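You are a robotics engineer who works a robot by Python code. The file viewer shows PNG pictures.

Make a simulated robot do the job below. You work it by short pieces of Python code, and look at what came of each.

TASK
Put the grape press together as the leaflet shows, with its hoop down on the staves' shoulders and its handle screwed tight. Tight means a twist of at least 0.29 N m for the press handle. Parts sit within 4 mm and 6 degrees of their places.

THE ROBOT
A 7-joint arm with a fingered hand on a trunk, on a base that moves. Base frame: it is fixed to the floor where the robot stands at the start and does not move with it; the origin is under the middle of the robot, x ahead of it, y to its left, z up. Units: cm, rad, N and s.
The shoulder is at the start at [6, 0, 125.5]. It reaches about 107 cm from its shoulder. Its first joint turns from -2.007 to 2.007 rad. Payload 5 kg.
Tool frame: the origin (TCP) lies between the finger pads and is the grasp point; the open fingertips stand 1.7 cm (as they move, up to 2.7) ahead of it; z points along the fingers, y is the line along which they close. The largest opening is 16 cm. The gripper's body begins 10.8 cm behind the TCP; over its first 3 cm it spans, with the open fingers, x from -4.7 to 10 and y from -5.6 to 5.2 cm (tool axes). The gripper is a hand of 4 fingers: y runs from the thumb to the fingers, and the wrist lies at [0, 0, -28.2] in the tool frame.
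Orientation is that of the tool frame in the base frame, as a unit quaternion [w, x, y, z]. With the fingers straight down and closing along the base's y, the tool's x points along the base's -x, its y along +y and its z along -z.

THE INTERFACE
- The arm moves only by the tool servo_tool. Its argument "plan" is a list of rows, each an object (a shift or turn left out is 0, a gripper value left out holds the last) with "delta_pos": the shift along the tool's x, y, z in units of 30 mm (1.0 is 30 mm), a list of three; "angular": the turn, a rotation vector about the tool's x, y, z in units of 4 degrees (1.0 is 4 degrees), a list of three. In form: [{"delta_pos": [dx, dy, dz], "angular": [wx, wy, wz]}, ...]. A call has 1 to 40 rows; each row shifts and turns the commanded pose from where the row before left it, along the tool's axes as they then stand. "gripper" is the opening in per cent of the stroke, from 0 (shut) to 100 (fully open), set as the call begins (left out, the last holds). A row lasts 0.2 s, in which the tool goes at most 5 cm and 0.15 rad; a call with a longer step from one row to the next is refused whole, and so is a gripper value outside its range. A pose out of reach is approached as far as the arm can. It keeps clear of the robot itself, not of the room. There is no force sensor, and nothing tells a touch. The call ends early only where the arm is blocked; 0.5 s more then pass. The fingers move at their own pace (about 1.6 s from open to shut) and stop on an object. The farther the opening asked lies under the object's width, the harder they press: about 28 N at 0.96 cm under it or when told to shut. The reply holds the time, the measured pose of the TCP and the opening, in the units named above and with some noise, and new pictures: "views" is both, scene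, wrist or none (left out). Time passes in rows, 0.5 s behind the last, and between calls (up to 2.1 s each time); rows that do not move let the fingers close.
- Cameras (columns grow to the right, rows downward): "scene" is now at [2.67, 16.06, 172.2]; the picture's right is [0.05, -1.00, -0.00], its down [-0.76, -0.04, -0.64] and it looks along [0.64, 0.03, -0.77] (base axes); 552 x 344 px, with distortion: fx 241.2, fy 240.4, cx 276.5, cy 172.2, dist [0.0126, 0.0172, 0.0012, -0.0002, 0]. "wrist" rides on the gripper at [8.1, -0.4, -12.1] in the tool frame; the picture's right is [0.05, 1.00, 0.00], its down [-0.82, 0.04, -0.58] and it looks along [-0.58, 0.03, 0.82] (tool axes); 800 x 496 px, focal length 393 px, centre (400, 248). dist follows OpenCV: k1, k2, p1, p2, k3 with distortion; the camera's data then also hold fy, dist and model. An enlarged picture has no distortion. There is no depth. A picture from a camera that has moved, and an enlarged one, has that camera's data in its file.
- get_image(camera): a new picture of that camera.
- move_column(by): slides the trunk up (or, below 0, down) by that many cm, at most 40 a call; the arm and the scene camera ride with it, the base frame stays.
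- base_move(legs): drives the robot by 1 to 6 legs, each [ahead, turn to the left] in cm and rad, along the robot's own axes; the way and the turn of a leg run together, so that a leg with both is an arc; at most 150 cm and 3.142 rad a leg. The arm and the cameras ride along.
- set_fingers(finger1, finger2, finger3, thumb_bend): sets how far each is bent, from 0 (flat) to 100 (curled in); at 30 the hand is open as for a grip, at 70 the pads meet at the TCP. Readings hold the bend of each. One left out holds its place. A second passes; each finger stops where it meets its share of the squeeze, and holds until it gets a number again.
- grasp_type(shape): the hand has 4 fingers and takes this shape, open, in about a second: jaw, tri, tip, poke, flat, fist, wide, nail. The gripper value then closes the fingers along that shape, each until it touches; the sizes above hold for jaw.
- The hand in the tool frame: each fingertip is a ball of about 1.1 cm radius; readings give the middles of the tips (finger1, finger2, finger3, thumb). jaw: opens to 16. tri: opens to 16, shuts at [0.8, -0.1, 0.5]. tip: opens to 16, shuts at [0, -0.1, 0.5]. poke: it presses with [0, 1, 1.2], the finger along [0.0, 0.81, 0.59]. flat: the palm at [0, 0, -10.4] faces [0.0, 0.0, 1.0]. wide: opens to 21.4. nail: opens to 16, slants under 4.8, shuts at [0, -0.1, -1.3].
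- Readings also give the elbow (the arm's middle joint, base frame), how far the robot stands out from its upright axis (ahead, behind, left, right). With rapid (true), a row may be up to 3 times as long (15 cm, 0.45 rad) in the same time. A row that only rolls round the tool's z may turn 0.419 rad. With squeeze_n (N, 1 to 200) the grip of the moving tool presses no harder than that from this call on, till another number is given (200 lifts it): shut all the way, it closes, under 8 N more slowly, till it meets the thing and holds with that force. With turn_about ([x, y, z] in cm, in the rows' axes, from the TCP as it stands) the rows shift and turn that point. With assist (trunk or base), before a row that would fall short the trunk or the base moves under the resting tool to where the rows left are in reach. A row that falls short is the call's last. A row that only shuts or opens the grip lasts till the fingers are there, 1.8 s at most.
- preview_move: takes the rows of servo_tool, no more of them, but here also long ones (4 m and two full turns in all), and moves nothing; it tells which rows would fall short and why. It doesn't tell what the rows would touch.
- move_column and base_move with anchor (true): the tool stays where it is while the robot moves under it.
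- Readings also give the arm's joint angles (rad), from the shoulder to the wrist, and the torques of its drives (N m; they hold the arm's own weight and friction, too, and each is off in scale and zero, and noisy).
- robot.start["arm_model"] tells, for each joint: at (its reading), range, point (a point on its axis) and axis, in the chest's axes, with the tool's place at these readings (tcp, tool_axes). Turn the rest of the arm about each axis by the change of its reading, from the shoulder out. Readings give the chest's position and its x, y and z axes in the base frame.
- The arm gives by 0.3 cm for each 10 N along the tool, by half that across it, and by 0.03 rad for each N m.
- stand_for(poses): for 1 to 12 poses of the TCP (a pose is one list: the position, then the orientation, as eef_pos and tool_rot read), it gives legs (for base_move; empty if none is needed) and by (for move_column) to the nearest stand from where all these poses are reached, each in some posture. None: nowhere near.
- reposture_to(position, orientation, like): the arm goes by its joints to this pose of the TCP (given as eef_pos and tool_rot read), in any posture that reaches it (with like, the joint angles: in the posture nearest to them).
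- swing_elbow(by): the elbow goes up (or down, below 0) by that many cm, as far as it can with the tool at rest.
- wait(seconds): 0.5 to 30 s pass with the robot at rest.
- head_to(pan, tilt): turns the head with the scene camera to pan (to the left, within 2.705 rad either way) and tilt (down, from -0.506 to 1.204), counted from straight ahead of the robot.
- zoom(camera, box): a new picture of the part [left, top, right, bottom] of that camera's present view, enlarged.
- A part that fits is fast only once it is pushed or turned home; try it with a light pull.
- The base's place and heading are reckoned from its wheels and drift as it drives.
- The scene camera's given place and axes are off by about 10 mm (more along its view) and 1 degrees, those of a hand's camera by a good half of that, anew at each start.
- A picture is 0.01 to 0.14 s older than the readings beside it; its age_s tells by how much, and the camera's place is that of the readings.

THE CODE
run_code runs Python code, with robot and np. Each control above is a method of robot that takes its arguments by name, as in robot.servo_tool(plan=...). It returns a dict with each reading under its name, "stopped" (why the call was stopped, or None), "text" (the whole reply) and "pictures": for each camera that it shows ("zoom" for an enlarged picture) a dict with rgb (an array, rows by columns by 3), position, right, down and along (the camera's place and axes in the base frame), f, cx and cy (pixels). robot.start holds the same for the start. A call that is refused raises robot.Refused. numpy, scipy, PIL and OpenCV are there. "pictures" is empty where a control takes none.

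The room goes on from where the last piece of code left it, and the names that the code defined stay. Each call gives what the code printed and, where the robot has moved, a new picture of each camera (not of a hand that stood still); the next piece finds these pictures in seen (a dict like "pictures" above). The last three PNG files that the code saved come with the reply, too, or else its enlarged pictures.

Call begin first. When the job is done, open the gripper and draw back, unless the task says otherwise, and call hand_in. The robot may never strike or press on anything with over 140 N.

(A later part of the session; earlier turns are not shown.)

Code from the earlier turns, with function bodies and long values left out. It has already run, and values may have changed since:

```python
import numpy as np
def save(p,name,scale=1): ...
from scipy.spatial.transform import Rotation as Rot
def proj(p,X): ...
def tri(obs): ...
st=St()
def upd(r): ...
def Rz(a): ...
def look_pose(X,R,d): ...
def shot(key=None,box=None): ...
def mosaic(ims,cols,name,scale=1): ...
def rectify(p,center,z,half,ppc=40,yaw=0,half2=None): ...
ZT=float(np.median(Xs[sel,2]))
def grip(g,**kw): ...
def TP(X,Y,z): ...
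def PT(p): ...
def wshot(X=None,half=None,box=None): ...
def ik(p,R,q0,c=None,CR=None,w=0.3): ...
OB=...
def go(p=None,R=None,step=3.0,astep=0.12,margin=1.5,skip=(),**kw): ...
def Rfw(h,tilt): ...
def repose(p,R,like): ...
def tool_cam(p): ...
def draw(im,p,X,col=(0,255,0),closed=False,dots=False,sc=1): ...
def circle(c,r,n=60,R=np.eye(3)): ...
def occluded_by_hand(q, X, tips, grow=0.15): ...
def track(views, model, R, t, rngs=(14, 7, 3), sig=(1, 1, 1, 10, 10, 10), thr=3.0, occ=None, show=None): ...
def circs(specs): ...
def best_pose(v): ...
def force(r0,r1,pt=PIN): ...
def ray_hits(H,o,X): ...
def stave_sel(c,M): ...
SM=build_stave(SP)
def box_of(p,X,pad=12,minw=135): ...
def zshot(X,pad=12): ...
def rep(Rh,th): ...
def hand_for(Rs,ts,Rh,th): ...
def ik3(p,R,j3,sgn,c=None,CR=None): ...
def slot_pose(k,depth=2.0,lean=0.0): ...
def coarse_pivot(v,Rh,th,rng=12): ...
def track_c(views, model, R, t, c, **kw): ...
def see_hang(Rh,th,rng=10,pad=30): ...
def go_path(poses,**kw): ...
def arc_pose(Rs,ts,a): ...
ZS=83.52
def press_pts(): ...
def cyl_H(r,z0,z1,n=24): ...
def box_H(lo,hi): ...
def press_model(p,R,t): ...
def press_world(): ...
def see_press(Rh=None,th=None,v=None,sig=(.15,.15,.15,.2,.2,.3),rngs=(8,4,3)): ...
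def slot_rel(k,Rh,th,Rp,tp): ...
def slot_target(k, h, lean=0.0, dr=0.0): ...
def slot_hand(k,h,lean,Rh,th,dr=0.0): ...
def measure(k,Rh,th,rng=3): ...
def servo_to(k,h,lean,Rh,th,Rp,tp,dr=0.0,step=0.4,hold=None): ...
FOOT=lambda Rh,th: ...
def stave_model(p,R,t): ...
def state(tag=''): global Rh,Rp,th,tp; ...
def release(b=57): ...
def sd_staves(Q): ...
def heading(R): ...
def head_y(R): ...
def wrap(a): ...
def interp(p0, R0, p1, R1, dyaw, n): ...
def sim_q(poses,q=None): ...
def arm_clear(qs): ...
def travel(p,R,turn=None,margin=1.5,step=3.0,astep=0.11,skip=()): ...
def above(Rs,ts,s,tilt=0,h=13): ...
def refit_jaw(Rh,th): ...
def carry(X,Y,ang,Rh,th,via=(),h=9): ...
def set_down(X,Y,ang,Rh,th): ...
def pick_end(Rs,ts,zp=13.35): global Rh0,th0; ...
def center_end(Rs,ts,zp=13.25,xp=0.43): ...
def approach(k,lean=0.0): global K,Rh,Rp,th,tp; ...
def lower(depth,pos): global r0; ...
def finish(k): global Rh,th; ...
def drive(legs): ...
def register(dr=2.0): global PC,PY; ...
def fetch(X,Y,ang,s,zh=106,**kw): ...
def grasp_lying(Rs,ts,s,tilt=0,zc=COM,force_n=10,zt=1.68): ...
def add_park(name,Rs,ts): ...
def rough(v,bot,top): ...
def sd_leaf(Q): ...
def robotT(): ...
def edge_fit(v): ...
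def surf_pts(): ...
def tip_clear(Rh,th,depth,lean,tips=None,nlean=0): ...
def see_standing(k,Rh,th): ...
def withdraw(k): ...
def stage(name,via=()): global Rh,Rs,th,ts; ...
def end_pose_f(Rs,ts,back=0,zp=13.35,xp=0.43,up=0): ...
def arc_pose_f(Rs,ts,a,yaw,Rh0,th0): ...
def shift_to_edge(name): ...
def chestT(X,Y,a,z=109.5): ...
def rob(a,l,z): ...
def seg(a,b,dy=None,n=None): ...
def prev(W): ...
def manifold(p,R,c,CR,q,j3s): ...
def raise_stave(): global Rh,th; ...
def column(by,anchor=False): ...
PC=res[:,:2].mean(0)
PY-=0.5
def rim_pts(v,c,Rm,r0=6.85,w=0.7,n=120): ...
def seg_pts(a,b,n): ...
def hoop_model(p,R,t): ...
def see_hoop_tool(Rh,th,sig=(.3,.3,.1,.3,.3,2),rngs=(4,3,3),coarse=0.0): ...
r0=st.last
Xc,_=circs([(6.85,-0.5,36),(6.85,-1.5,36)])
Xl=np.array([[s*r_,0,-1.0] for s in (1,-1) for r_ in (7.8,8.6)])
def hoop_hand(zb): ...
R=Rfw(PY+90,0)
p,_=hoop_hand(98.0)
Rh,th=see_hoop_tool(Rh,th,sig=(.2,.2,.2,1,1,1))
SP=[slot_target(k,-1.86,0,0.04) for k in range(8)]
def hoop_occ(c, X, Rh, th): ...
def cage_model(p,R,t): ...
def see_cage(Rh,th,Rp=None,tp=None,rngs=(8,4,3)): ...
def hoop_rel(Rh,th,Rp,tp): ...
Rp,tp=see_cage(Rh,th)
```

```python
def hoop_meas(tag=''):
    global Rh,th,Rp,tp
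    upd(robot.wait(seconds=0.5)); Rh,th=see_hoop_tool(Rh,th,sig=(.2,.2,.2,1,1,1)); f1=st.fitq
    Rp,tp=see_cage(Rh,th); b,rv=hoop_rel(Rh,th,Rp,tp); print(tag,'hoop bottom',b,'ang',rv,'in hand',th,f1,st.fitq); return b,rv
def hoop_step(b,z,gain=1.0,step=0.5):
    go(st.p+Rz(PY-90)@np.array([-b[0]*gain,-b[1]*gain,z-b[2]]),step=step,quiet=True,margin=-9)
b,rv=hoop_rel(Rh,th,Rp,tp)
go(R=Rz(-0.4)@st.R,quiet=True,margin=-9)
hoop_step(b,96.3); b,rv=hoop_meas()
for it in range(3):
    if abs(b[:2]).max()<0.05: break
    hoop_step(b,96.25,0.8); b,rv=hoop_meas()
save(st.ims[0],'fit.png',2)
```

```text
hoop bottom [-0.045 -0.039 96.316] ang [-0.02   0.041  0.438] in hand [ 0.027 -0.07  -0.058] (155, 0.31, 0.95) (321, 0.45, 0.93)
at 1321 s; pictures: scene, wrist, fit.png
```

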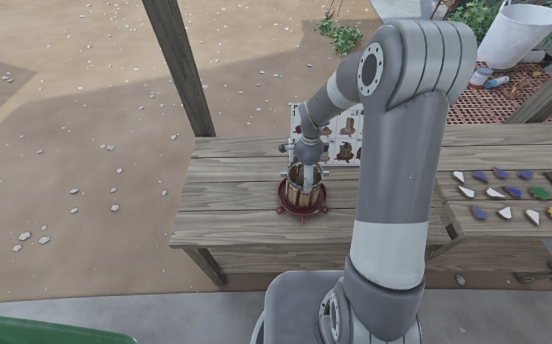

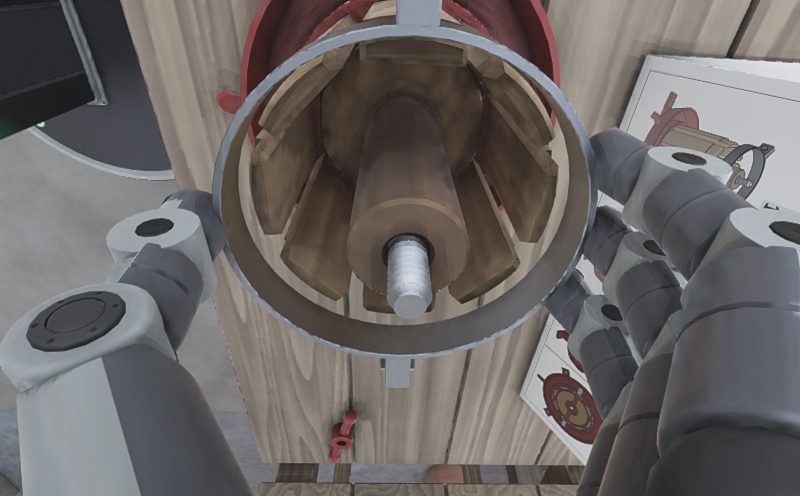

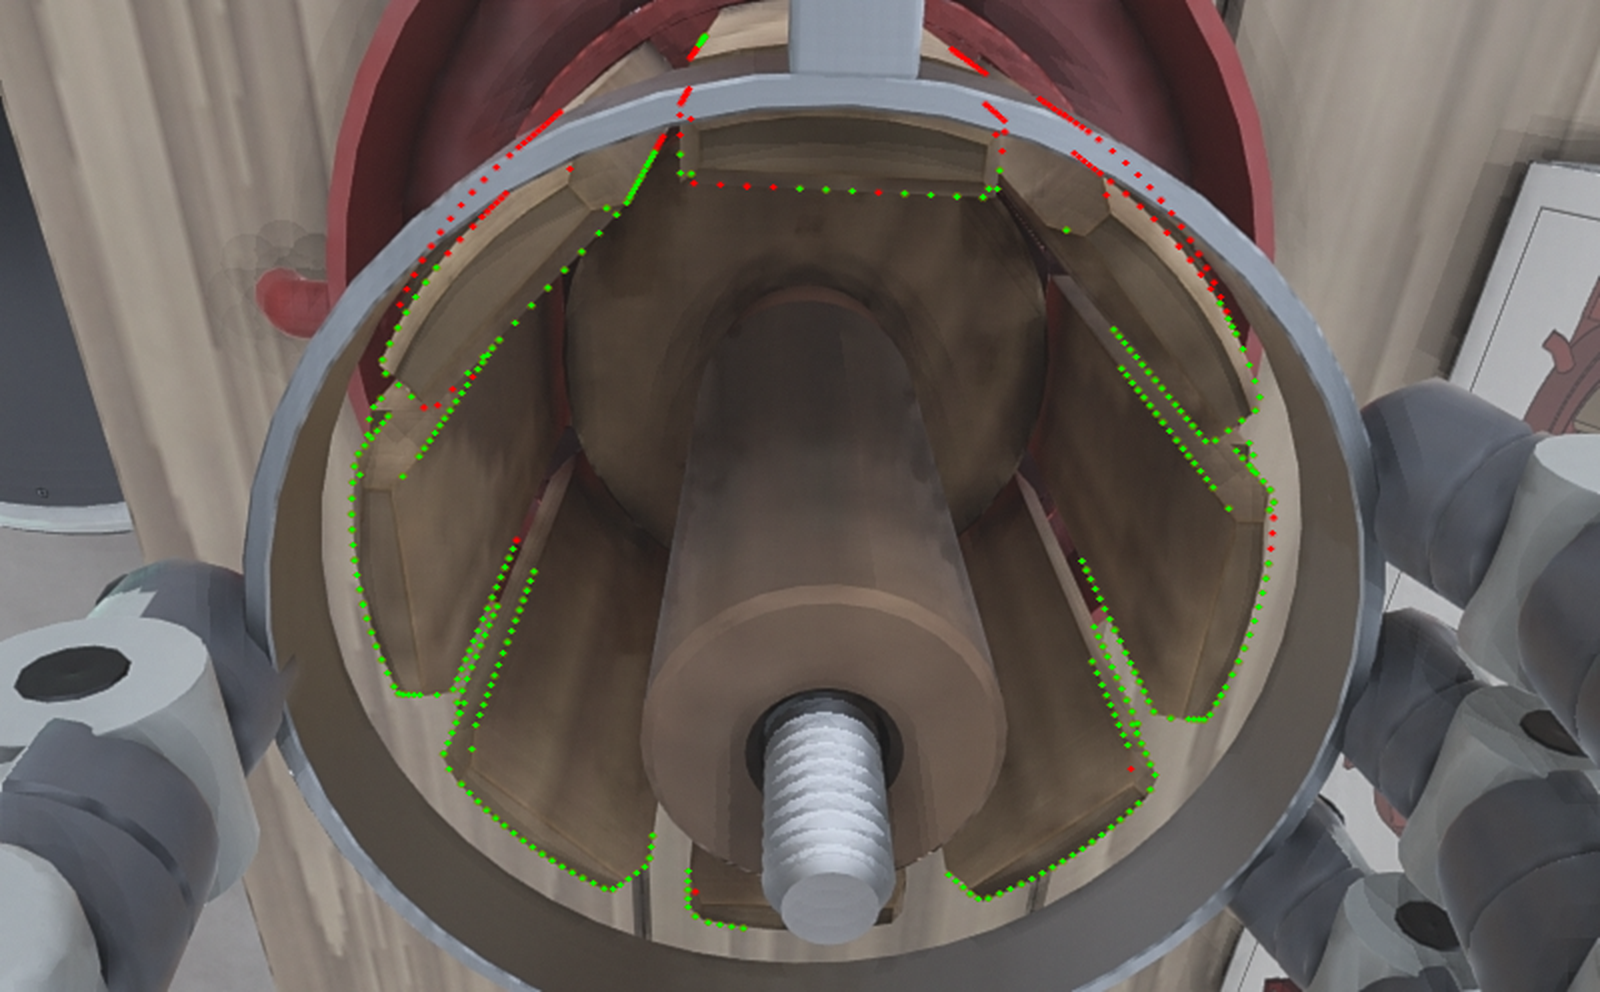

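```python
hoop_step(b,96.0,0.8); r0=upd(robot.wait(seconds=0.5)); b,rv=hoop_meas()
for it in range(12):
    z=max(b[2]-0.35,93.55) if b[2]>94.1 else b[2]-0.15
    hoop_step(b,z,0.5 if abs(b[:2]).max()>0.05 else 0,step=0.25); b,rv=hoop_meas(); F=force(r0,st.last); print('    F',F)
    if F[2]>3.0 or b[2]<93.5: break
save(st.ims[0],'fit.png',2)
```

```text
hoop bottom [ 0.049  0.033 95.992] ang [0.014 0.109 0.423] in hand [ 0.025 -0.07  -0.062] (155, 0.34, 0.95) (314, 0.46, 0.94)
 hoop bottom [ 0.04   0.064 95.702] ang [0.007 0.071 0.398] in hand [ 0.023 -0.07  -0.063] (157, 0.33, 0.95) (287, 0.39, 0.92)
    F [ 0.007 -0.002 -0.332]
 hoop bottom [ 0.029 -0.028 95.299] ang [0.015 0.109 0.383] in hand [ 0.022 -0.069 -0.064] (156, 0.29, 0.96) (273, 0.41, 0.9)
    F [-0.285  0.168 -0.416]
 hoop bottom [ 0.022  0.001 95.017] ang [-0.046  0.074  0.391] in hand [ 0.021 -0.067 -0.058] (157, 0.25, 0.97) (266, 0.39, 0.94)
    F [-0.068 -0.017 -0.404]
 hoop bottom [ 0.01  -0.061 94.622] ang [-0.065  0.087  0.323] in hand [ 0.021 -0.065 -0.058] (155, 0.23, 0.96) (259, 0.39, 0.94)
    F [-0.046  0.126 -0.778]
 hoop bottom [ 0.002  0.025 94.264] ang [-0.074  0.023  0.446] in hand [ 0.02  -0.067 -0.052] (153, 0.25, 0.95) (244, 0.37, 0.96)
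    F [-0.163 -0.004  0.568]
 hoop bottom [-0.017  0.061 93.967] ang [-0.055  0.063  0.131] in hand [ 0.022 -0.05  -0.022] (150, 0.21, 0.98) (243, 0.42, 0.95)
    F [-0.135  0.123 -0.715]
 hoop bottom [-0.021 -0.028 93.765] ang [-0.049  0.023  0.183] in hand [ 0.025 -0.05  -0.033] (146, 0.32, 0.97) (228, 0.44, 0.95)
    F [-0.128  0.329 -0.356]
 hoop bottom [-0.037  0.034 93.633] ang [-0.026  0.057  0.318] in hand [ 0.027 -0.052 -0.041] (139, 0.42, 0.93) (227, 0.46, 0.93)
    F [-0.087  0.104  0.49 ]
 hoop bottom [ 0.038  0.049 93.57 ] ang [ 0.292 -0.204  0.303] in hand [ 0.029 -0.059 -0.062] (140, 0.52, 0.94) (225, 0.43, 0.93)
    F [ 0.344 -0.157  2.528]
 hoop bottom [ 0.04   0.052 93.568] ang [ 0.263 -0.274  0.407] in hand [ 0.029 -0.058 -0.071] (141, 0.53, 0.96) (229, 0.42, 0.93)
    F [-0.011 -0.262  5.692]
at 1334 s; pictures: scene, wrist, fit.png
```

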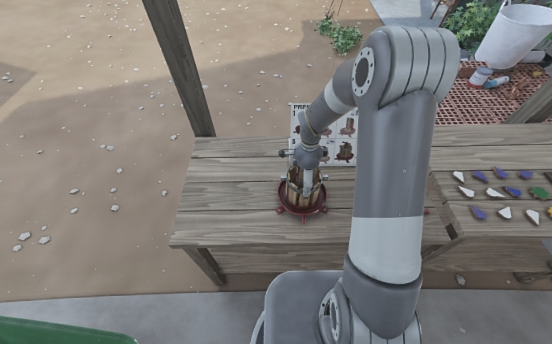

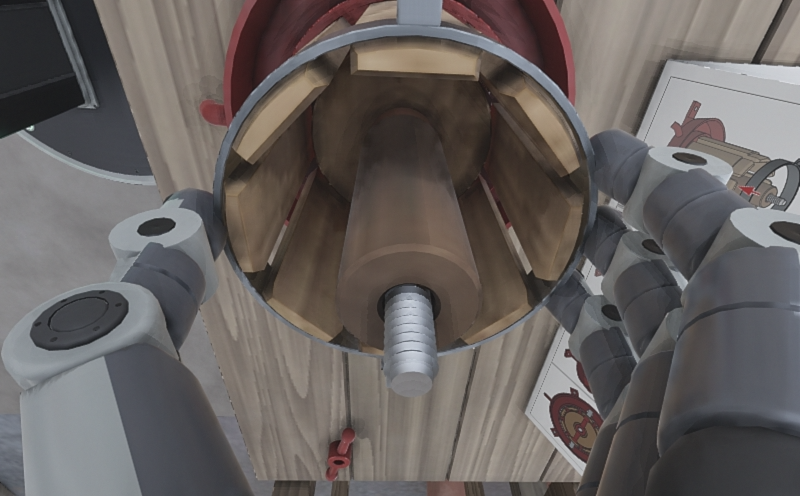

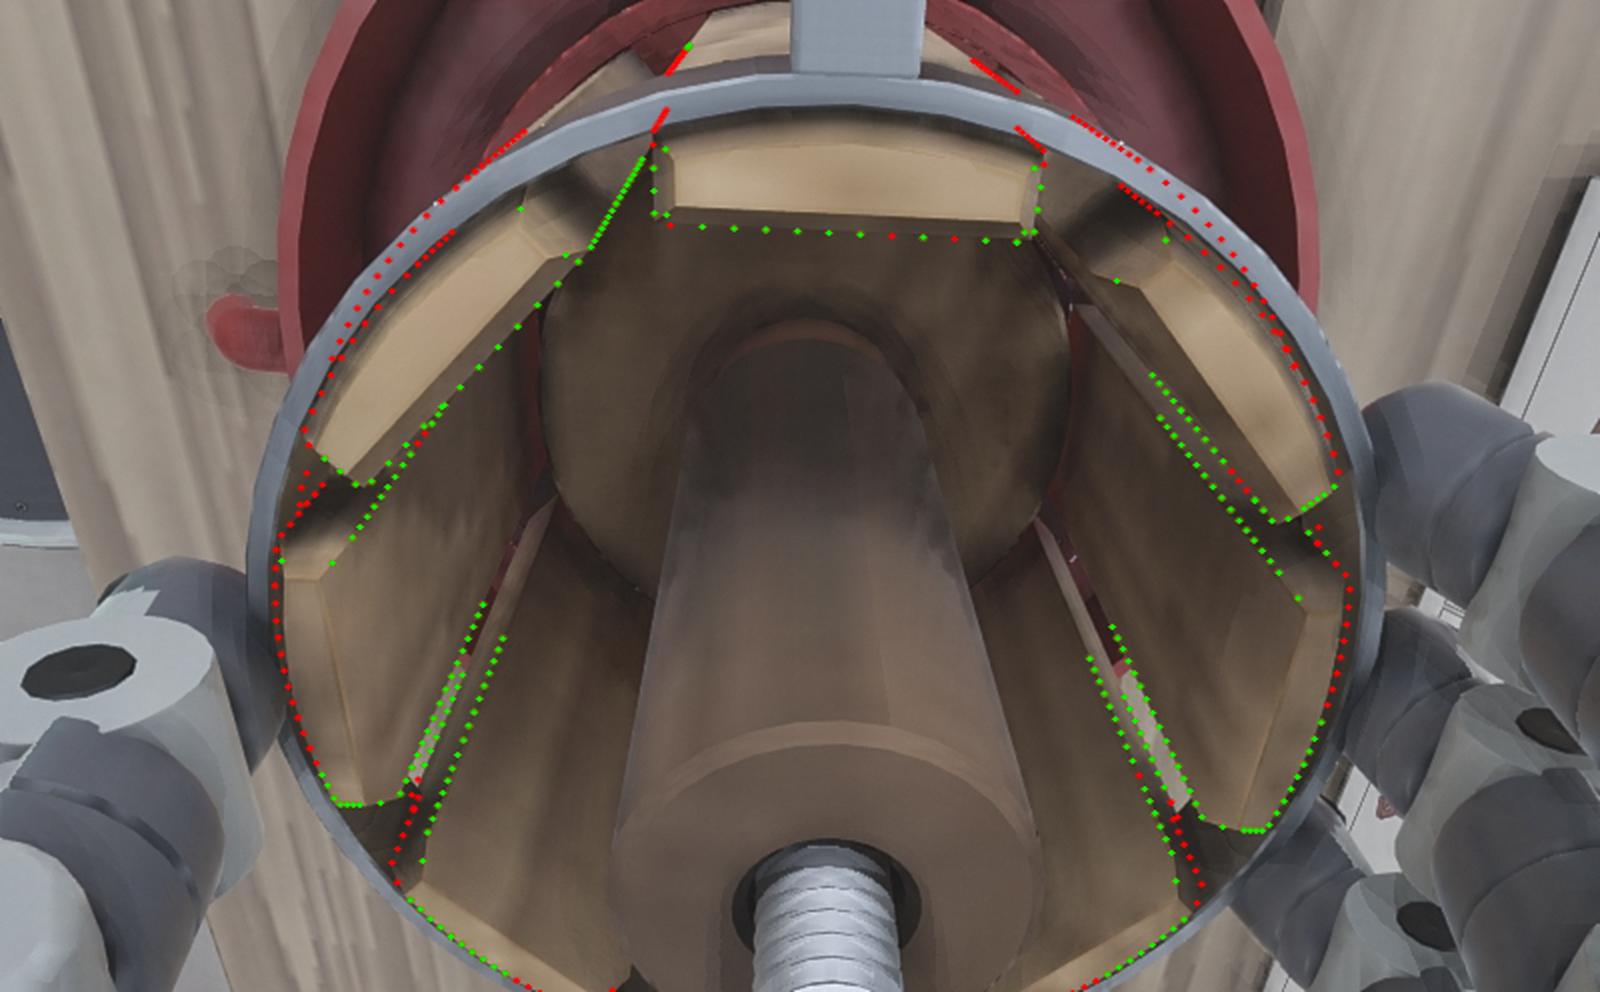

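```python
go(st.p+[0,0,0.06],quiet=True,margin=-9)
grip(100); upd(robot.wait(seconds=1.0)); st.held=np.zeros((0,4)); print(st.last['fingertips'])
b,rv=hoop_meas('free')
go(st.p+[0,0,3],step=1.0,margin=-9,quiet=True); th=th+[0,0,3]
upd(robot.wait(seconds=0.5)); Rh,th=see_hoop_tool(Rh,th,coarse=0.3); b,rv=hoop_meas('free')
go(st.p+[0,0,12],quiet=True,margin=-9)
OB['hoop_on']=lambda Q: np.maximum(np.hypot(Q[:,0],Q[:,1])-np.where(abs(Q[:,1])<2,9.3,7.1),abs(Q[:,2]-94.6)-1.0)
R=Rfw(PY+60,50); travel(look_pose(np.r_[PC,93],R,30),R); upd(robot.wait(seconds=0.5))
v=zshot(np.vstack([circle(np.r_[PC,84],9),circle(np.r_[PC,100],9)]),5)
```

```text
[[2.99, 8.97, 0.76], [0.01, 9.03, 0.62], [-3.09, 9.07, 0.71], [0.01, -9.25, 0.46]]
free hoop bottom [ 0.034  0.051 93.564] ang [ 0.18  -0.196  0.323] in hand [ 0.023 -0.054 -0.177] (164, 0.53, 0.93) (236, 0.48, 0.87)
free hoop bottom [ 0.029  0.051 93.547] ang [ 0.298 -0.062  0.321] in hand [-0.033  0.024  2.807] (171, 0.47, 0.95) (258, 0.39, 0.9)
t 1343.4 pos [ 57.68  21.29 108.13] err [0.118 0.045 0.111] aerr(deg) [ 0.169 -0.016 -0.007] w 16.01 stop None
  turn -30 clear (8.45, 'hoop_on', 'tip2') (24.0, 'hoop_on') q [0.796, 0.408, 0.412, 2.253, 0.888, 0.935, -1.101]
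at 1344 s; pictures: scene, wrist, 2528_zoom.png, 2536_zoom.png, 2543_zoom.png
```

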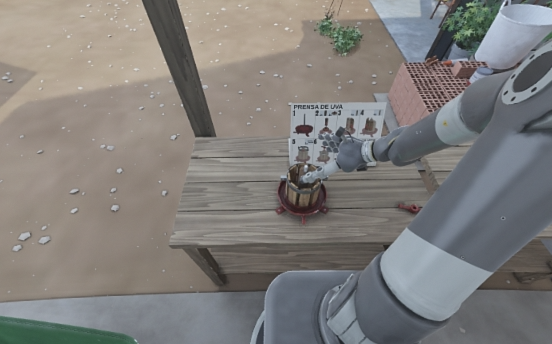

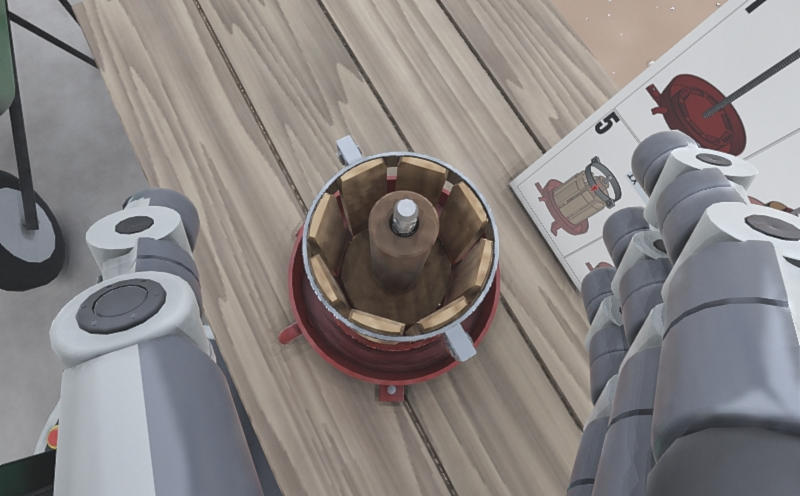

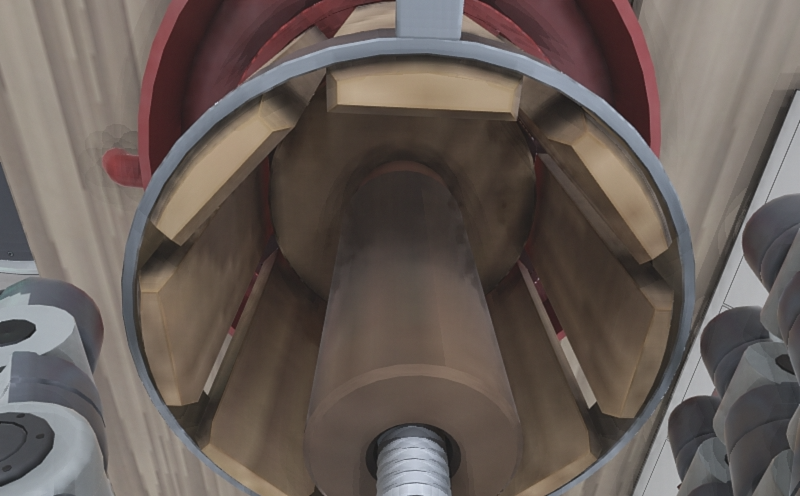

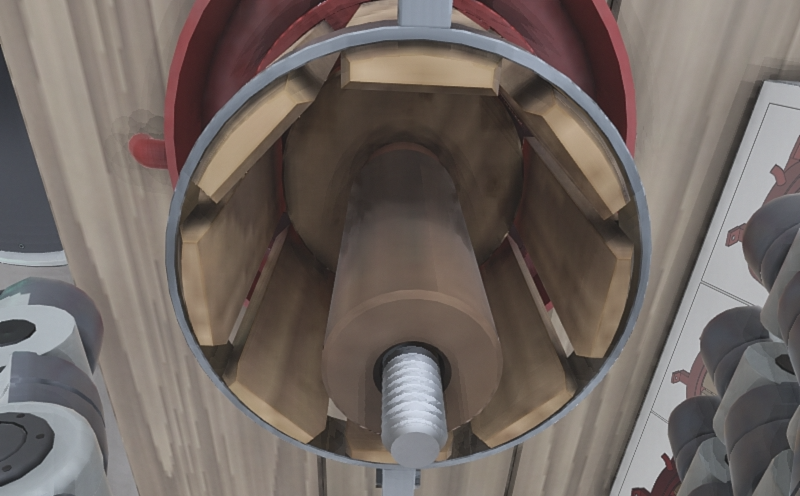

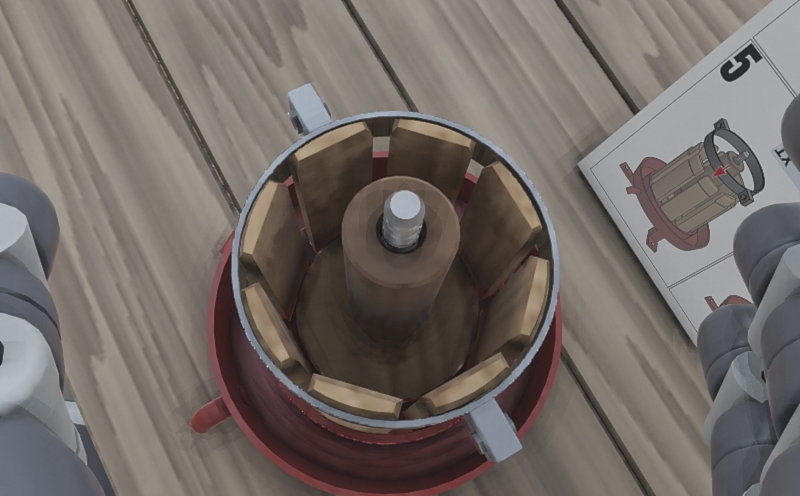

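```python
travel(TP(20,-3,114),Rfw(PY+30,15)); r=upd(robot.swing_elbow(by=25)); print(r['joint angles'])
AV=[]
for hT,tl,d in [(90,15,25),(140,40,25),(70,45,25),(100,65,25)]:
    R=Rfw(PY-90+hT,tl); p=look_pose(TP(47.2,-6.4,79.5),R,d)
    try:
        if not AV: travel(p+[0,0,12],R)
        travel(p,R); upd(robot.wait(seconds=0.5))
    except RuntimeError as e: print(e); continue
    v=zshot(np.vstack([circle(TP(47.2,-6.4,ZT),6.8),circle(TP(47.2,-6.4,81),6.8)]),3); AV.append(v)
mosaic([v['rgb'] for v in AV],2,'han.png')
```

```text
t 1346.7 pos [ 69.44   8.78 114.09] err [0.111 0.056 0.09 ] aerr(deg) [ 0.055 -0.127  0.11 ] w 16.01 stop None
  turn -30 clear (9.07, 'hoop_on', 'tip2') (25.7, 'hoop_on') q [0.529, 0.183, 0.106, 2.023, 0.026, 0.934, 0.183]
[0.529, 0.182, 0.108, 2.025, 0.026, 0.934, 0.183]
t 1349.7 pos [ 89.16  -9.59 101.3 ] err [ 0.166 -0.019  0.143] aerr(deg) [0.103 0.315 0.229] w 16.01 stop None
  turn -30 clear (12.96, 'hoop_on', 'tip3') (30.1, 'hoop_on') q [0.757, 0.663, -0.059, 1.651, 0.161, 0.794, 0.279]
t 1350.9 pos [89.05 -9.39 89.31] err [0.056 0.181 0.153] aerr(deg) [-0.011  0.003  0.234] w 16.01 stop None
  turn 0 clear (3.92, 'table2', 'tip2') (29.5, 'hoop_on') q [0.798, 0.867, -0.002, 1.646, 0.281, 0.559, 0.25]
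t 1354.2 pos [ 86.22 -13.02  89.95] err [0.034 0.158 0.022] aerr(deg) [-0.18   0.01   0.014] w 16.01 stop None
  turn 50 clear (3.49, 'table2', 'tip2') (20.5, 'table2') q [1.342, 1.143, 0.461, 1.346, -0.061, 1.176, -0.885]
t 1357.5 pos [ 85.18 -12.85  89.91] err [0.104 0.105 0.064] aerr(deg) [0.251 0.252 0.307] w 16.01 stop None
  turn -70 clear (3.51, 'table2', 'tip2') (19.7, 'table2') q [1.92, 1.356, 1.068, 2.129, 0.764, -0.541, -0.246]
t 1361.0 pos [ 83.58 -16.33  88.94] err [0.107 0.147 0.195] aerr(deg) [-0.052  0.04   0.129] w 16.01 stop None
  turn 30 clear (1.92, 'table2', 'tip2') (16.8, 'table2') q [1.768, 1.237, 0.567, 1.794, -1.855, -0.787, 2.189]
at 1361 s; pictures: scene, wrist, han.png
```

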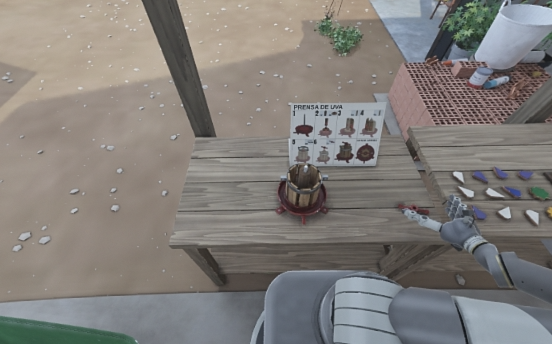

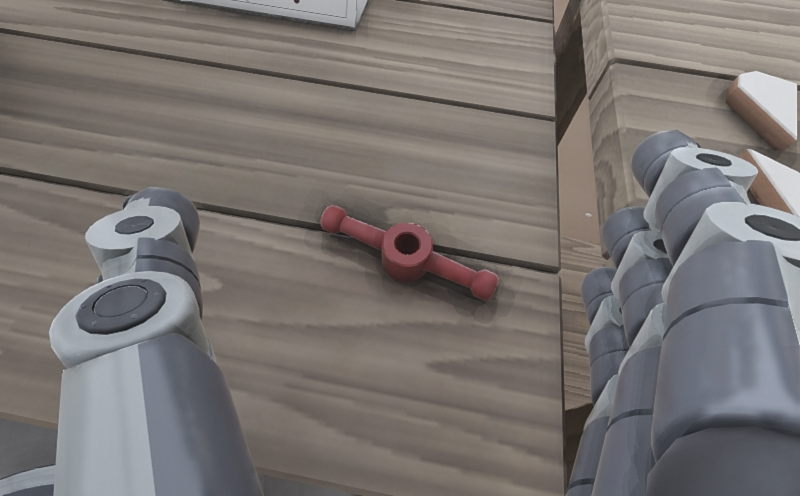

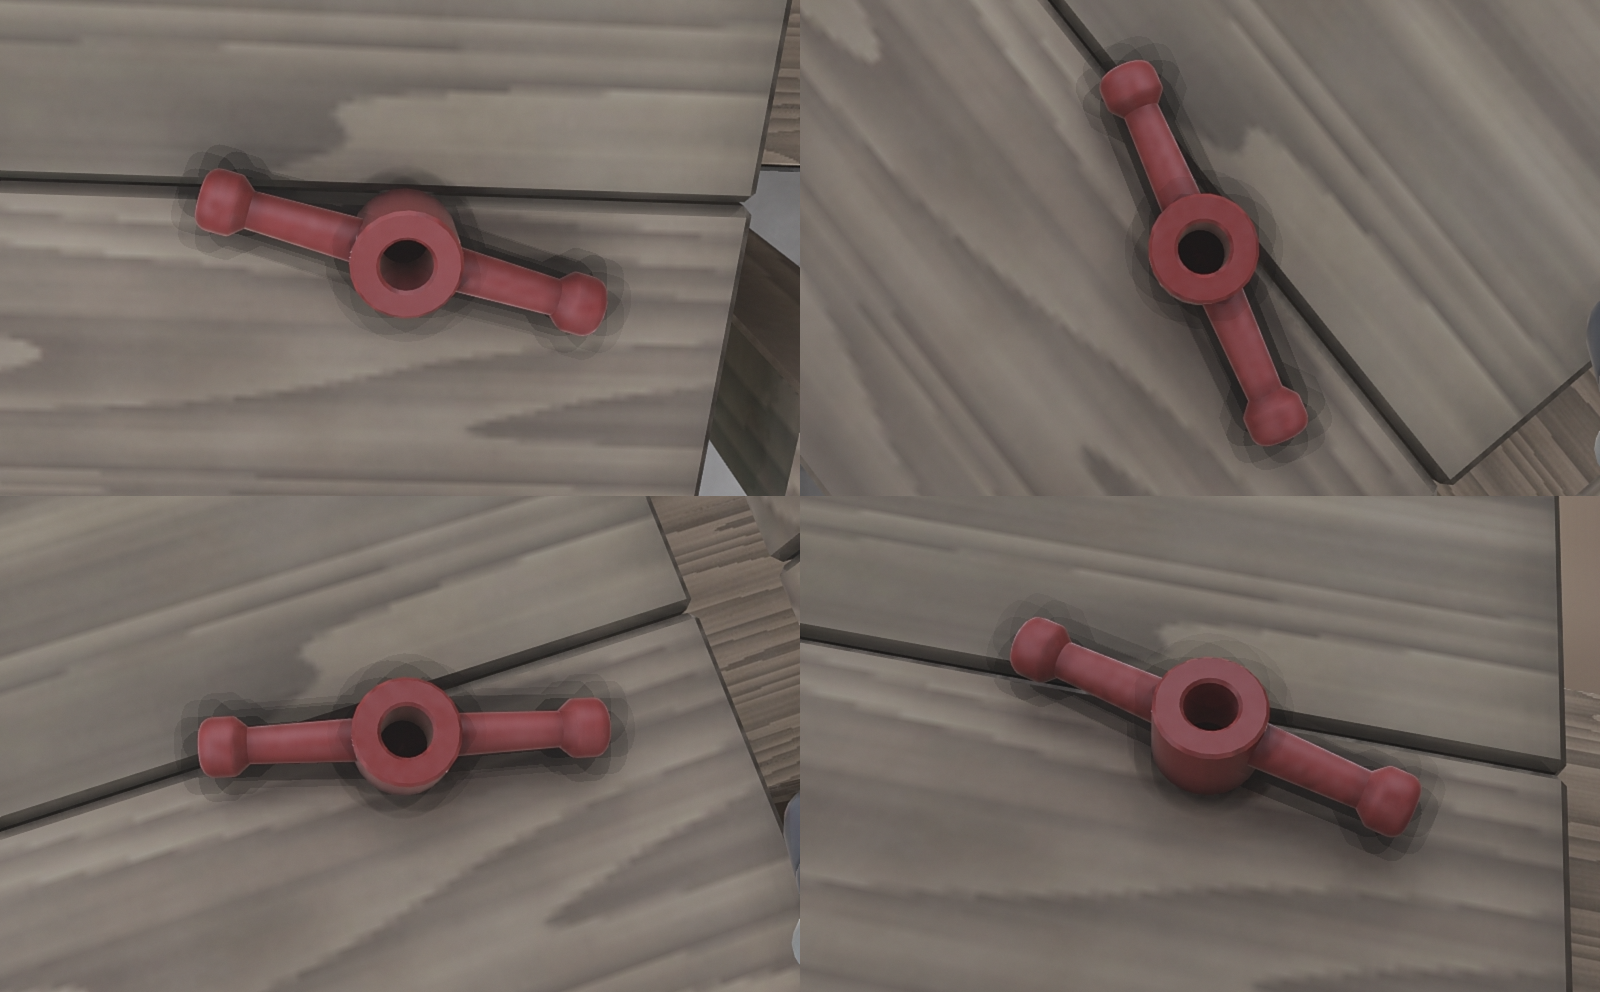

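```python
go(st.p+[0,0,14],quiet=True)
hub=[(406,265),(1203-800,248),(406,731-496),(1210-800,706-496)]
k1=[(224,202),(1131-800,89),(224,746-496),(1041-800,650-496)]
k2=[(580,304),(1275-800,414),(585,728-496),(1390-800,801-496)]
out=[]
for pts in (hub,k1,k2):
    X,e=tri(list(zip(AV,pts))); print(PT(X),np.round(e,3)); out.append(X)
HUB=out[0]; d=out[2]-out[1]; AA=np.degrees(np.arctan2(d[1],d[0])); print(AA-PY+90,np.linalg.norm(d))
ims=[rectify(AV[1],HUB[:2],HUB[2],2.5,120,AA,2),rectify(AV[2],HUB[:2],HUB[2],2.5,120,AA,2)]
a=np.hstack(ims); b=rectify(AV[2],HUB[:2],out[1][2],7.5,80,AA,2)
for im,ppc in ((a,120),(b,80)):
    for i in range(0,im.shape[1],ppc//2): im[:8 if i%ppc else 16,i]=255
save(np.vstack([a,b]),'han.png')
```

```text
[47.36  -6.347 80.409] [0.042 0.108 0.037 0.067]
[42.238 -4.972 79.535] [0.039 0.109 0.039 0.047]
[52.545 -7.735 79.52 ] [0.038 0.125 0.034 0.075]
-15.005572797785533 10.671122972259182
at 1363 s; pictures: scene, wrist, han.png
```

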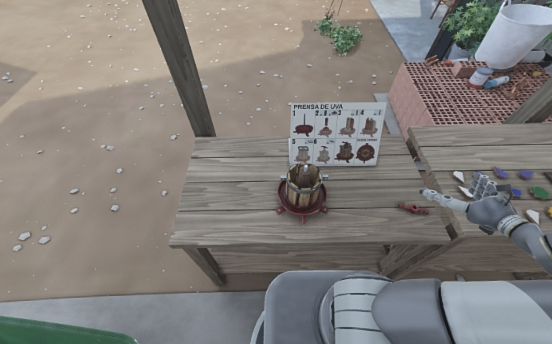

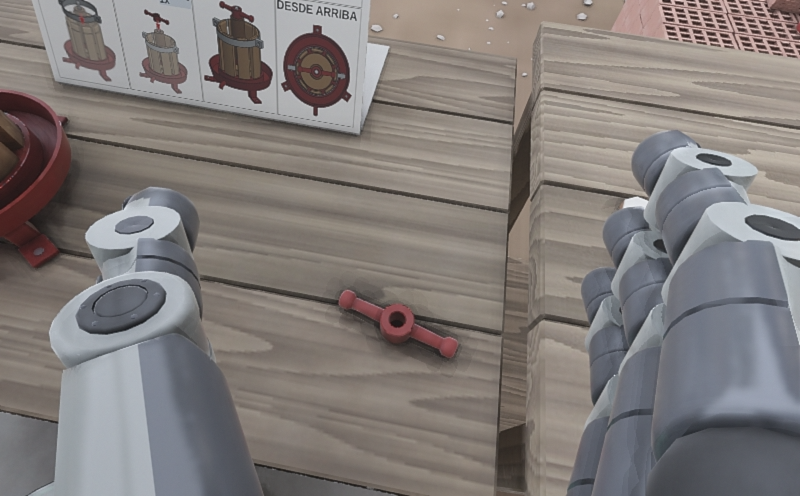

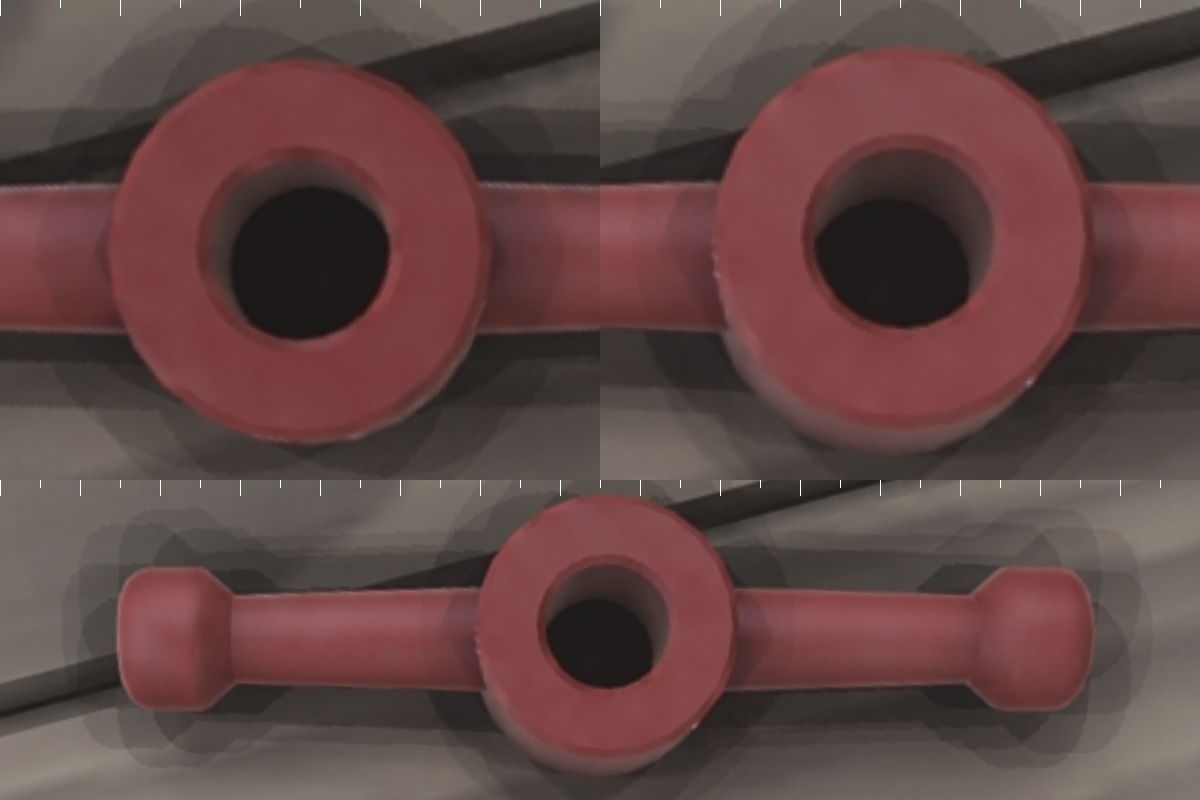

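```python
go(st.p+[0,0,9],quiet=True); print(st.last['joint angles'],PT(st.p))
grip(50)
R=Rfw(AA+180,0); p=np.r_[HUB[:2],110]
q,e=ik(p,R,[0.8,0.6,0,1.5,0,1.1,-1.05]); print(q,e)
repose(p,R,q)
go(np.r_[HUB[:2],86],quiet=True); upd(robot.wait(seconds=0.5)); print(st.last['joint angles'],st.last['fingertips'])
```

```text
[1.691, 0.637, 0.497, 1.972, -1.656, -1.077, 2.592] [ 47.701 -11.235 111.745]
[ 0.675  0.598 -0.132  1.486 -0.262  1.25  -0.921] 0.001972056713166105
t 1372.2 pos [ 86.61 -12.61 110.02] err [-0.023  0.122  0.02 ] aerr(deg) [-0.057 -0.1   -0.187] w 8.04 stop None
[0.682, 0.59, -0.12, 1.494, -0.271, 1.248, -0.913] [21.34, -18.27, 124.06]
[0.71, 0.962, -0.079, 1.527, -0.096, 0.764, -0.782] [[3.03, 5.03, 0.62], [0.0, 5.02, 0.64], [-3.04, 5.04, 0.61], [-0.05, -5.29, 0.48]]
at 1375 s; pictures: scene, wrist
```

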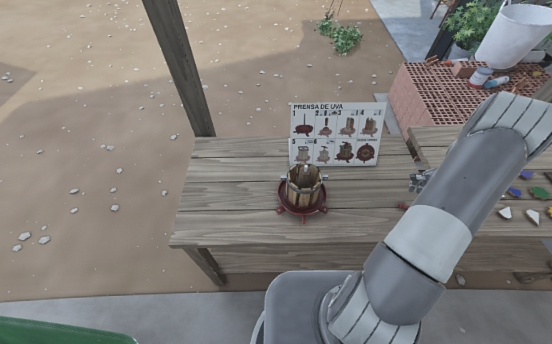

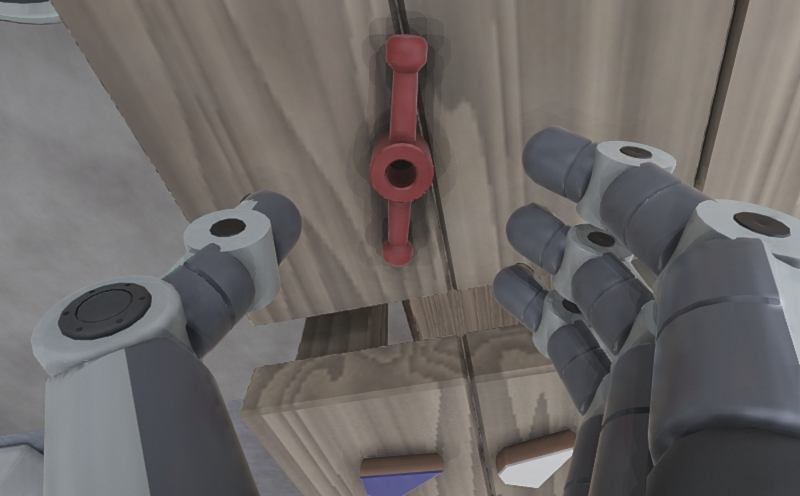

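```python
from scipy.spatial import ConvexHull
def lathe(prof,axis,n=32):
    a=np.linspace(0,2*np.pi,n,endpoint=False); V=[]
    for s,r in prof:
        V.append(np.c_[r*np.cos(a),r*np.sin(a),0*a+s] if axis=='z' else np.c_[0*a+s,r*np.cos(a),r*np.sin(a)])
    return np.vstack(V)
def make_handle(H=2.42,za=-0.88,rh=1.6):
    P=[lathe([(-H,rh-0.1),(-H+0.1,rh),(-0.1,rh),(0,rh-0.1)],'z')]
    for s in (1,-1):
        P.append(lathe([(s*1.4,0.64),(s*4.7,0.54)],'x')+[0,0,za])
        P.append(lathe([(s*4.65,0.55),(s*5.05,0.9),(s*5.7,0.9),(s*5.98,0.7),(s*6.1,0.3)],'x')+[0,0,za])
    return P
HP=make_handle()
def sil_model(pieces,p,R,t,ds=0.12):
    Xs=[];Ts=[];hs=[]
    for V in pieces: hs.append(ConvexHull(proj(p,V@R.T+t)))
    for i,(V,h) in enumerate(zip(pieces,hs)):
        L=V[h.vertices]; L2=np.roll(L,-1,0); d=np.linalg.norm(L2-L,axis=1); cs=np.r_[0,np.cumsum(d)]
        s=np.arange(0,cs[-1],ds); j=np.searchsorted(cs,s,side='right')-1; T=(L2-L)[j]/d[j][:,None]; X=L[j]+T*(s-cs[j])[:,None]
        uv=proj(p,X@R.T+t); ok=np.ones(len(X),bool)
        for k,h2 in enumerate(hs):
            if k!=i: ok&=(uv@h2.equations[:,:2].T+h2.equations[:,2]).max(1)>3
        Xs.append(X[ok]);Ts.append(T[ok])
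    return np.vstack(Xs),np.vstack(Ts)
def handle_model(p,R,t): return sil_model(HP,p,R,t)
def redden(v):
    w=dict(v); a=v['rgb'].astype(float); m=np.clip((a[...,0]-0.5*(a[...,1]+a[...,2]))/(a.sum(2)/3+12)*260,0,255)
    w['rgb']=np.repeat(m[...,None],3,2).astype(np.uint8); return w
Ra,ta=track([redden(v) for v in AV],handle_model,Rz(AA),HUB,sig=(.2,.2,.2,.1,.1,2),rngs=(6,4,3)); print(PT(ta),st.fitq)
ims=[]
for v in AV:
    Ra1,ta1=track([redden(v)],handle_model,Ra,ta,sig=(.2,.2,.05,.1,.1,2),rngs=(6,4,3)); print(PT(ta1),st.fitq)
    im=v['rgb'].copy(); draw(im,v,handle_model(v,Ra1,ta1)[0]@Ra1.T+ta1,dots=True); ims.append(im)
mosaic(ims,2,'han.png')
```

```text
[47.375 -6.343 80.423] (910, 1.2, 0.61)
[47.378 -6.369 80.344] (259, 0.84, 0.63)
[47.309 -6.399 80.325] (275, 0.83, 0.74)
[47.381 -6.304 80.359] (254, 0.4, 0.86)
[47.452 -6.263 80.323] (264, 1.09, 0.62)
at 1375 s; pictures: han.png
```

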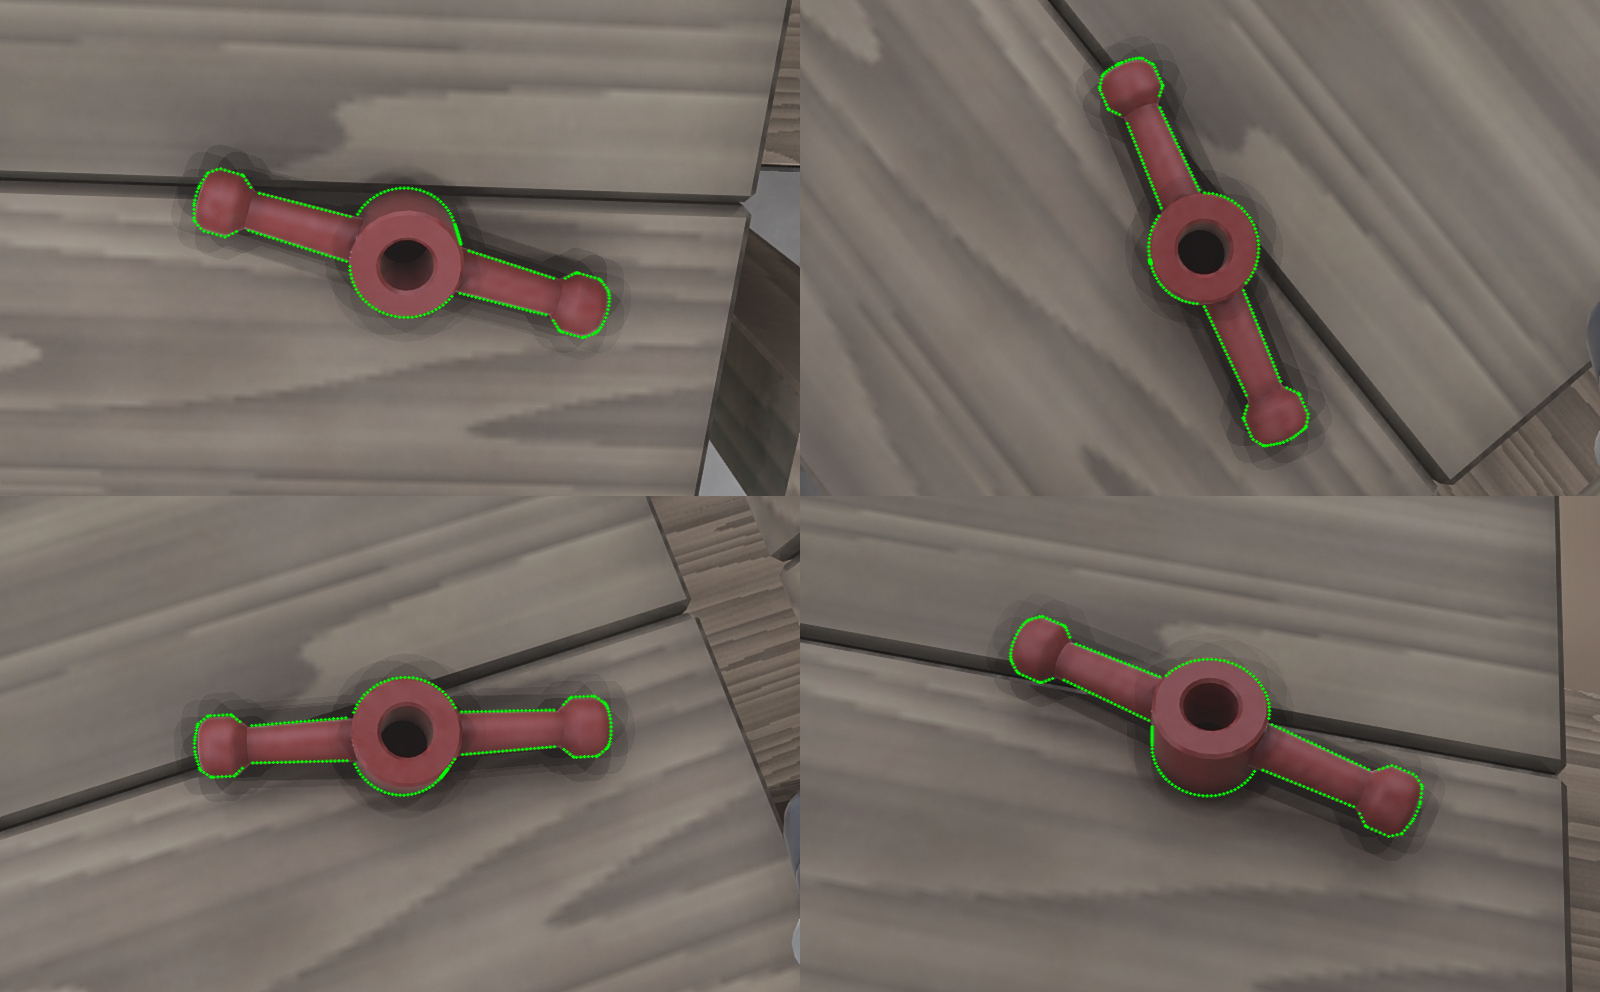

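```python
def make_handle(H=2.40,za=-0.86,rh=1.6):
    P=[lathe([(-H,rh-0.1),(-H+0.1,rh),(-0.1,rh),(0,rh-0.1)],'z')]
    for s in (1,-1):
        P.append(lathe([(s*1.4,0.64),(s*4.7,0.54)],'x')+[0,0,za])
        P.append(lathe([(s*4.62,0.55),(s*5.0,0.88),(s*5.65,0.88),(s*5.9,0.68),(s*6.02,0.3)],'x')+[0,0,za])
    return P
HP=make_handle()
def see_handle(Rh,th,sig=(.25,.25,.15,.3,.3,2),rngs=(14,7,4,3)):
    q=tool_cam(shot()[0]); v=wshot(box=box_of(q,np.vstack(HP)@Rh.T+th,12)); st.v=v; q=tool_cam(v['raw']); tips=st.last['fingertips']
    R,t=track([redden(q)],handle_model,Rh,th,occ=lambda p,X:occluded_by_hand(p,X,tips,0.1),sig=sig,rngs=rngs)
    im=q['rgb'].copy(); draw(im,q,handle_model(q,R,t)[0]@R.T+t,dots=True); st.him=im
    return R,t
def ang(Rh): return np.degrees(Rot.from_matrix(RH0.T@Rh).as_rotvec())
RH0=np.diag([-1.,1,-1])
bp,bR=best_pose(wshot()); Rh,th=see_handle(bR.T@Ra,bR.T@(ta-bp)); print(th,ang(Rh),st.fitq)
OB.pop('handle',None); grip(40)
TGT=np.array([0,-0.1,-0.4])
d=th-TGT-[0,0,1.0]; go(st.p+st.R@d,Rz(ang(Rh)[2])@st.R,step=1.5,margin=0.3,quiet=True); upd(robot.wait(seconds=0.5))
Rh,th=see_handle(RH0,th-d); print(th,ang(Rh),st.fitq); r0=st.last
for it in range(3):
    d=th-TGT; go(st.p+st.R@d*(1 if it==0 else 0.7),step=0.4,margin=-9,quiet=True); upd(robot.wait(seconds=0.5))
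    Rh,th=see_handle(Rh,TGT); print(th,ang(Rh),st.fitq,force(r0,st.last),st.last['eef_pos'])
    if abs(th-TGT).max()<0.05: break
save(st.him,'fit.png')
```

```text
[-0.124 -0.107  5.76 ] [-0.077  0.171  0.239] (256, 0.71, 0.91)
[0.029 0.    0.611] [-0.018 -0.004 -0.242] (246, 0.69, 0.91)
[ 0.085 -0.171 -0.488] [ 0.133 -0.005 -0.292] (262, 0.92, 0.71) [0.298 0.402 1.41 ] [86.85, -12.59, 79.91]
[ 0.001 -0.154 -0.468] [ 0.172 -0.025 -0.267] (261, 1.04, 0.82) [ 0.32  -0.561  1.015] [86.65, -12.61, 79.76]
[ 0.031 -0.054 -0.386] [ 0.315 -0.045 -0.264] (261, 0.89, 0.67) [ 0.177 -0.152 -0.176] [86.73, -12.66, 79.98]
at 1381 s; pictures: scene, wrist, fit.png
```

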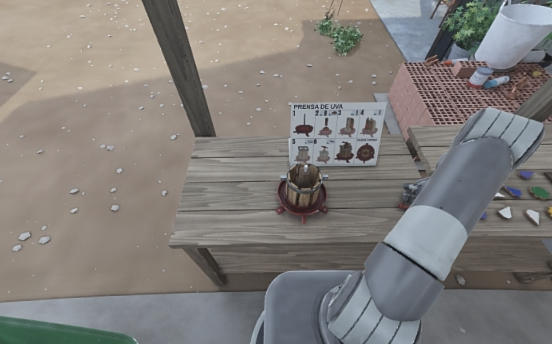

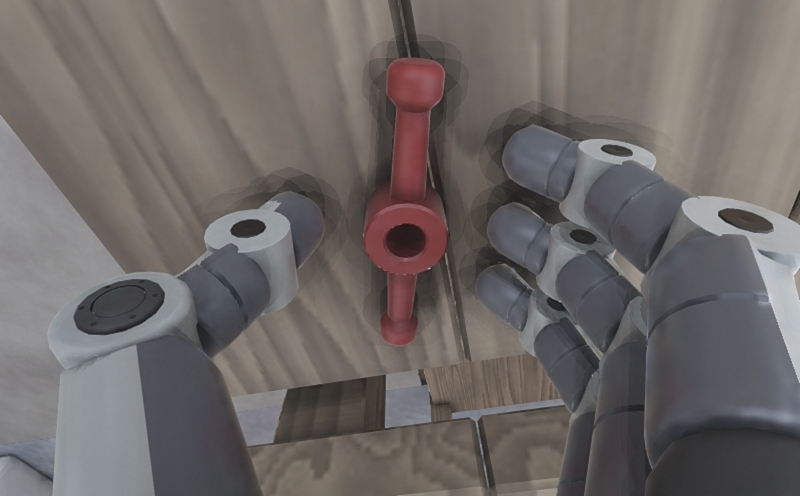

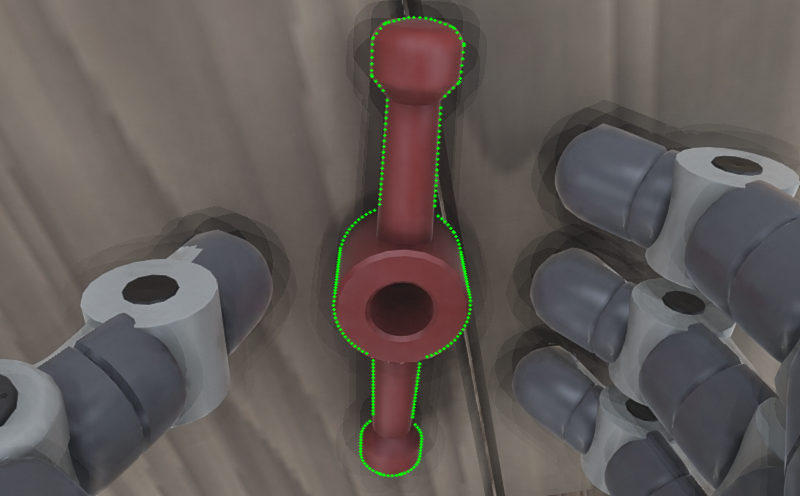

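```python
grip(0,squeeze_n=20); upd(robot.wait(seconds=1.5)); print(st.last['width'],st.last['fingertips'])
Rh,th=see_handle(Rh,th,sig=(.2,.2,.1,2,1,2)); print(th,ang(Rh),st.fitq)
go(st.p+[0,0,2],step=0.6,margin=-9,quiet=True); upd(robot.wait(seconds=1.0))
Rh,th=see_handle(Rh,th,sig=(.2,.2,.1,2,1,2)); print(th,ang(Rh),st.fitq,st.sd,force(r0,st.last),st.last['fingertips'])
save(st.him,'fit.png')
```

```text
2.21 [[3.01, 1.37, 0.54], [0.0, 2.31, 0.54], [-3.09, 1.2, 0.63], [-0.03, -2.59, 0.41]]
[ 0.026 -0.114 -0.398] [ 1.265 -0.164 -1.96 ] (198, 0.57, 0.76)
[ 0.03  -0.119 -0.423] [ 1.24   0.067 -1.902] (203, 0.62, 0.87) [0.012 0.013 0.036 0.671 0.317 0.079] [ 0.348  0.036 -2.164] [[3.01, 1.37, 0.54], [0.0, 2.31, 0.54], [-3.09, 1.2, 0.63], [-0.03, -2.59, 0.41]]
at 1387 s; pictures: scene, wrist, fit.png
```

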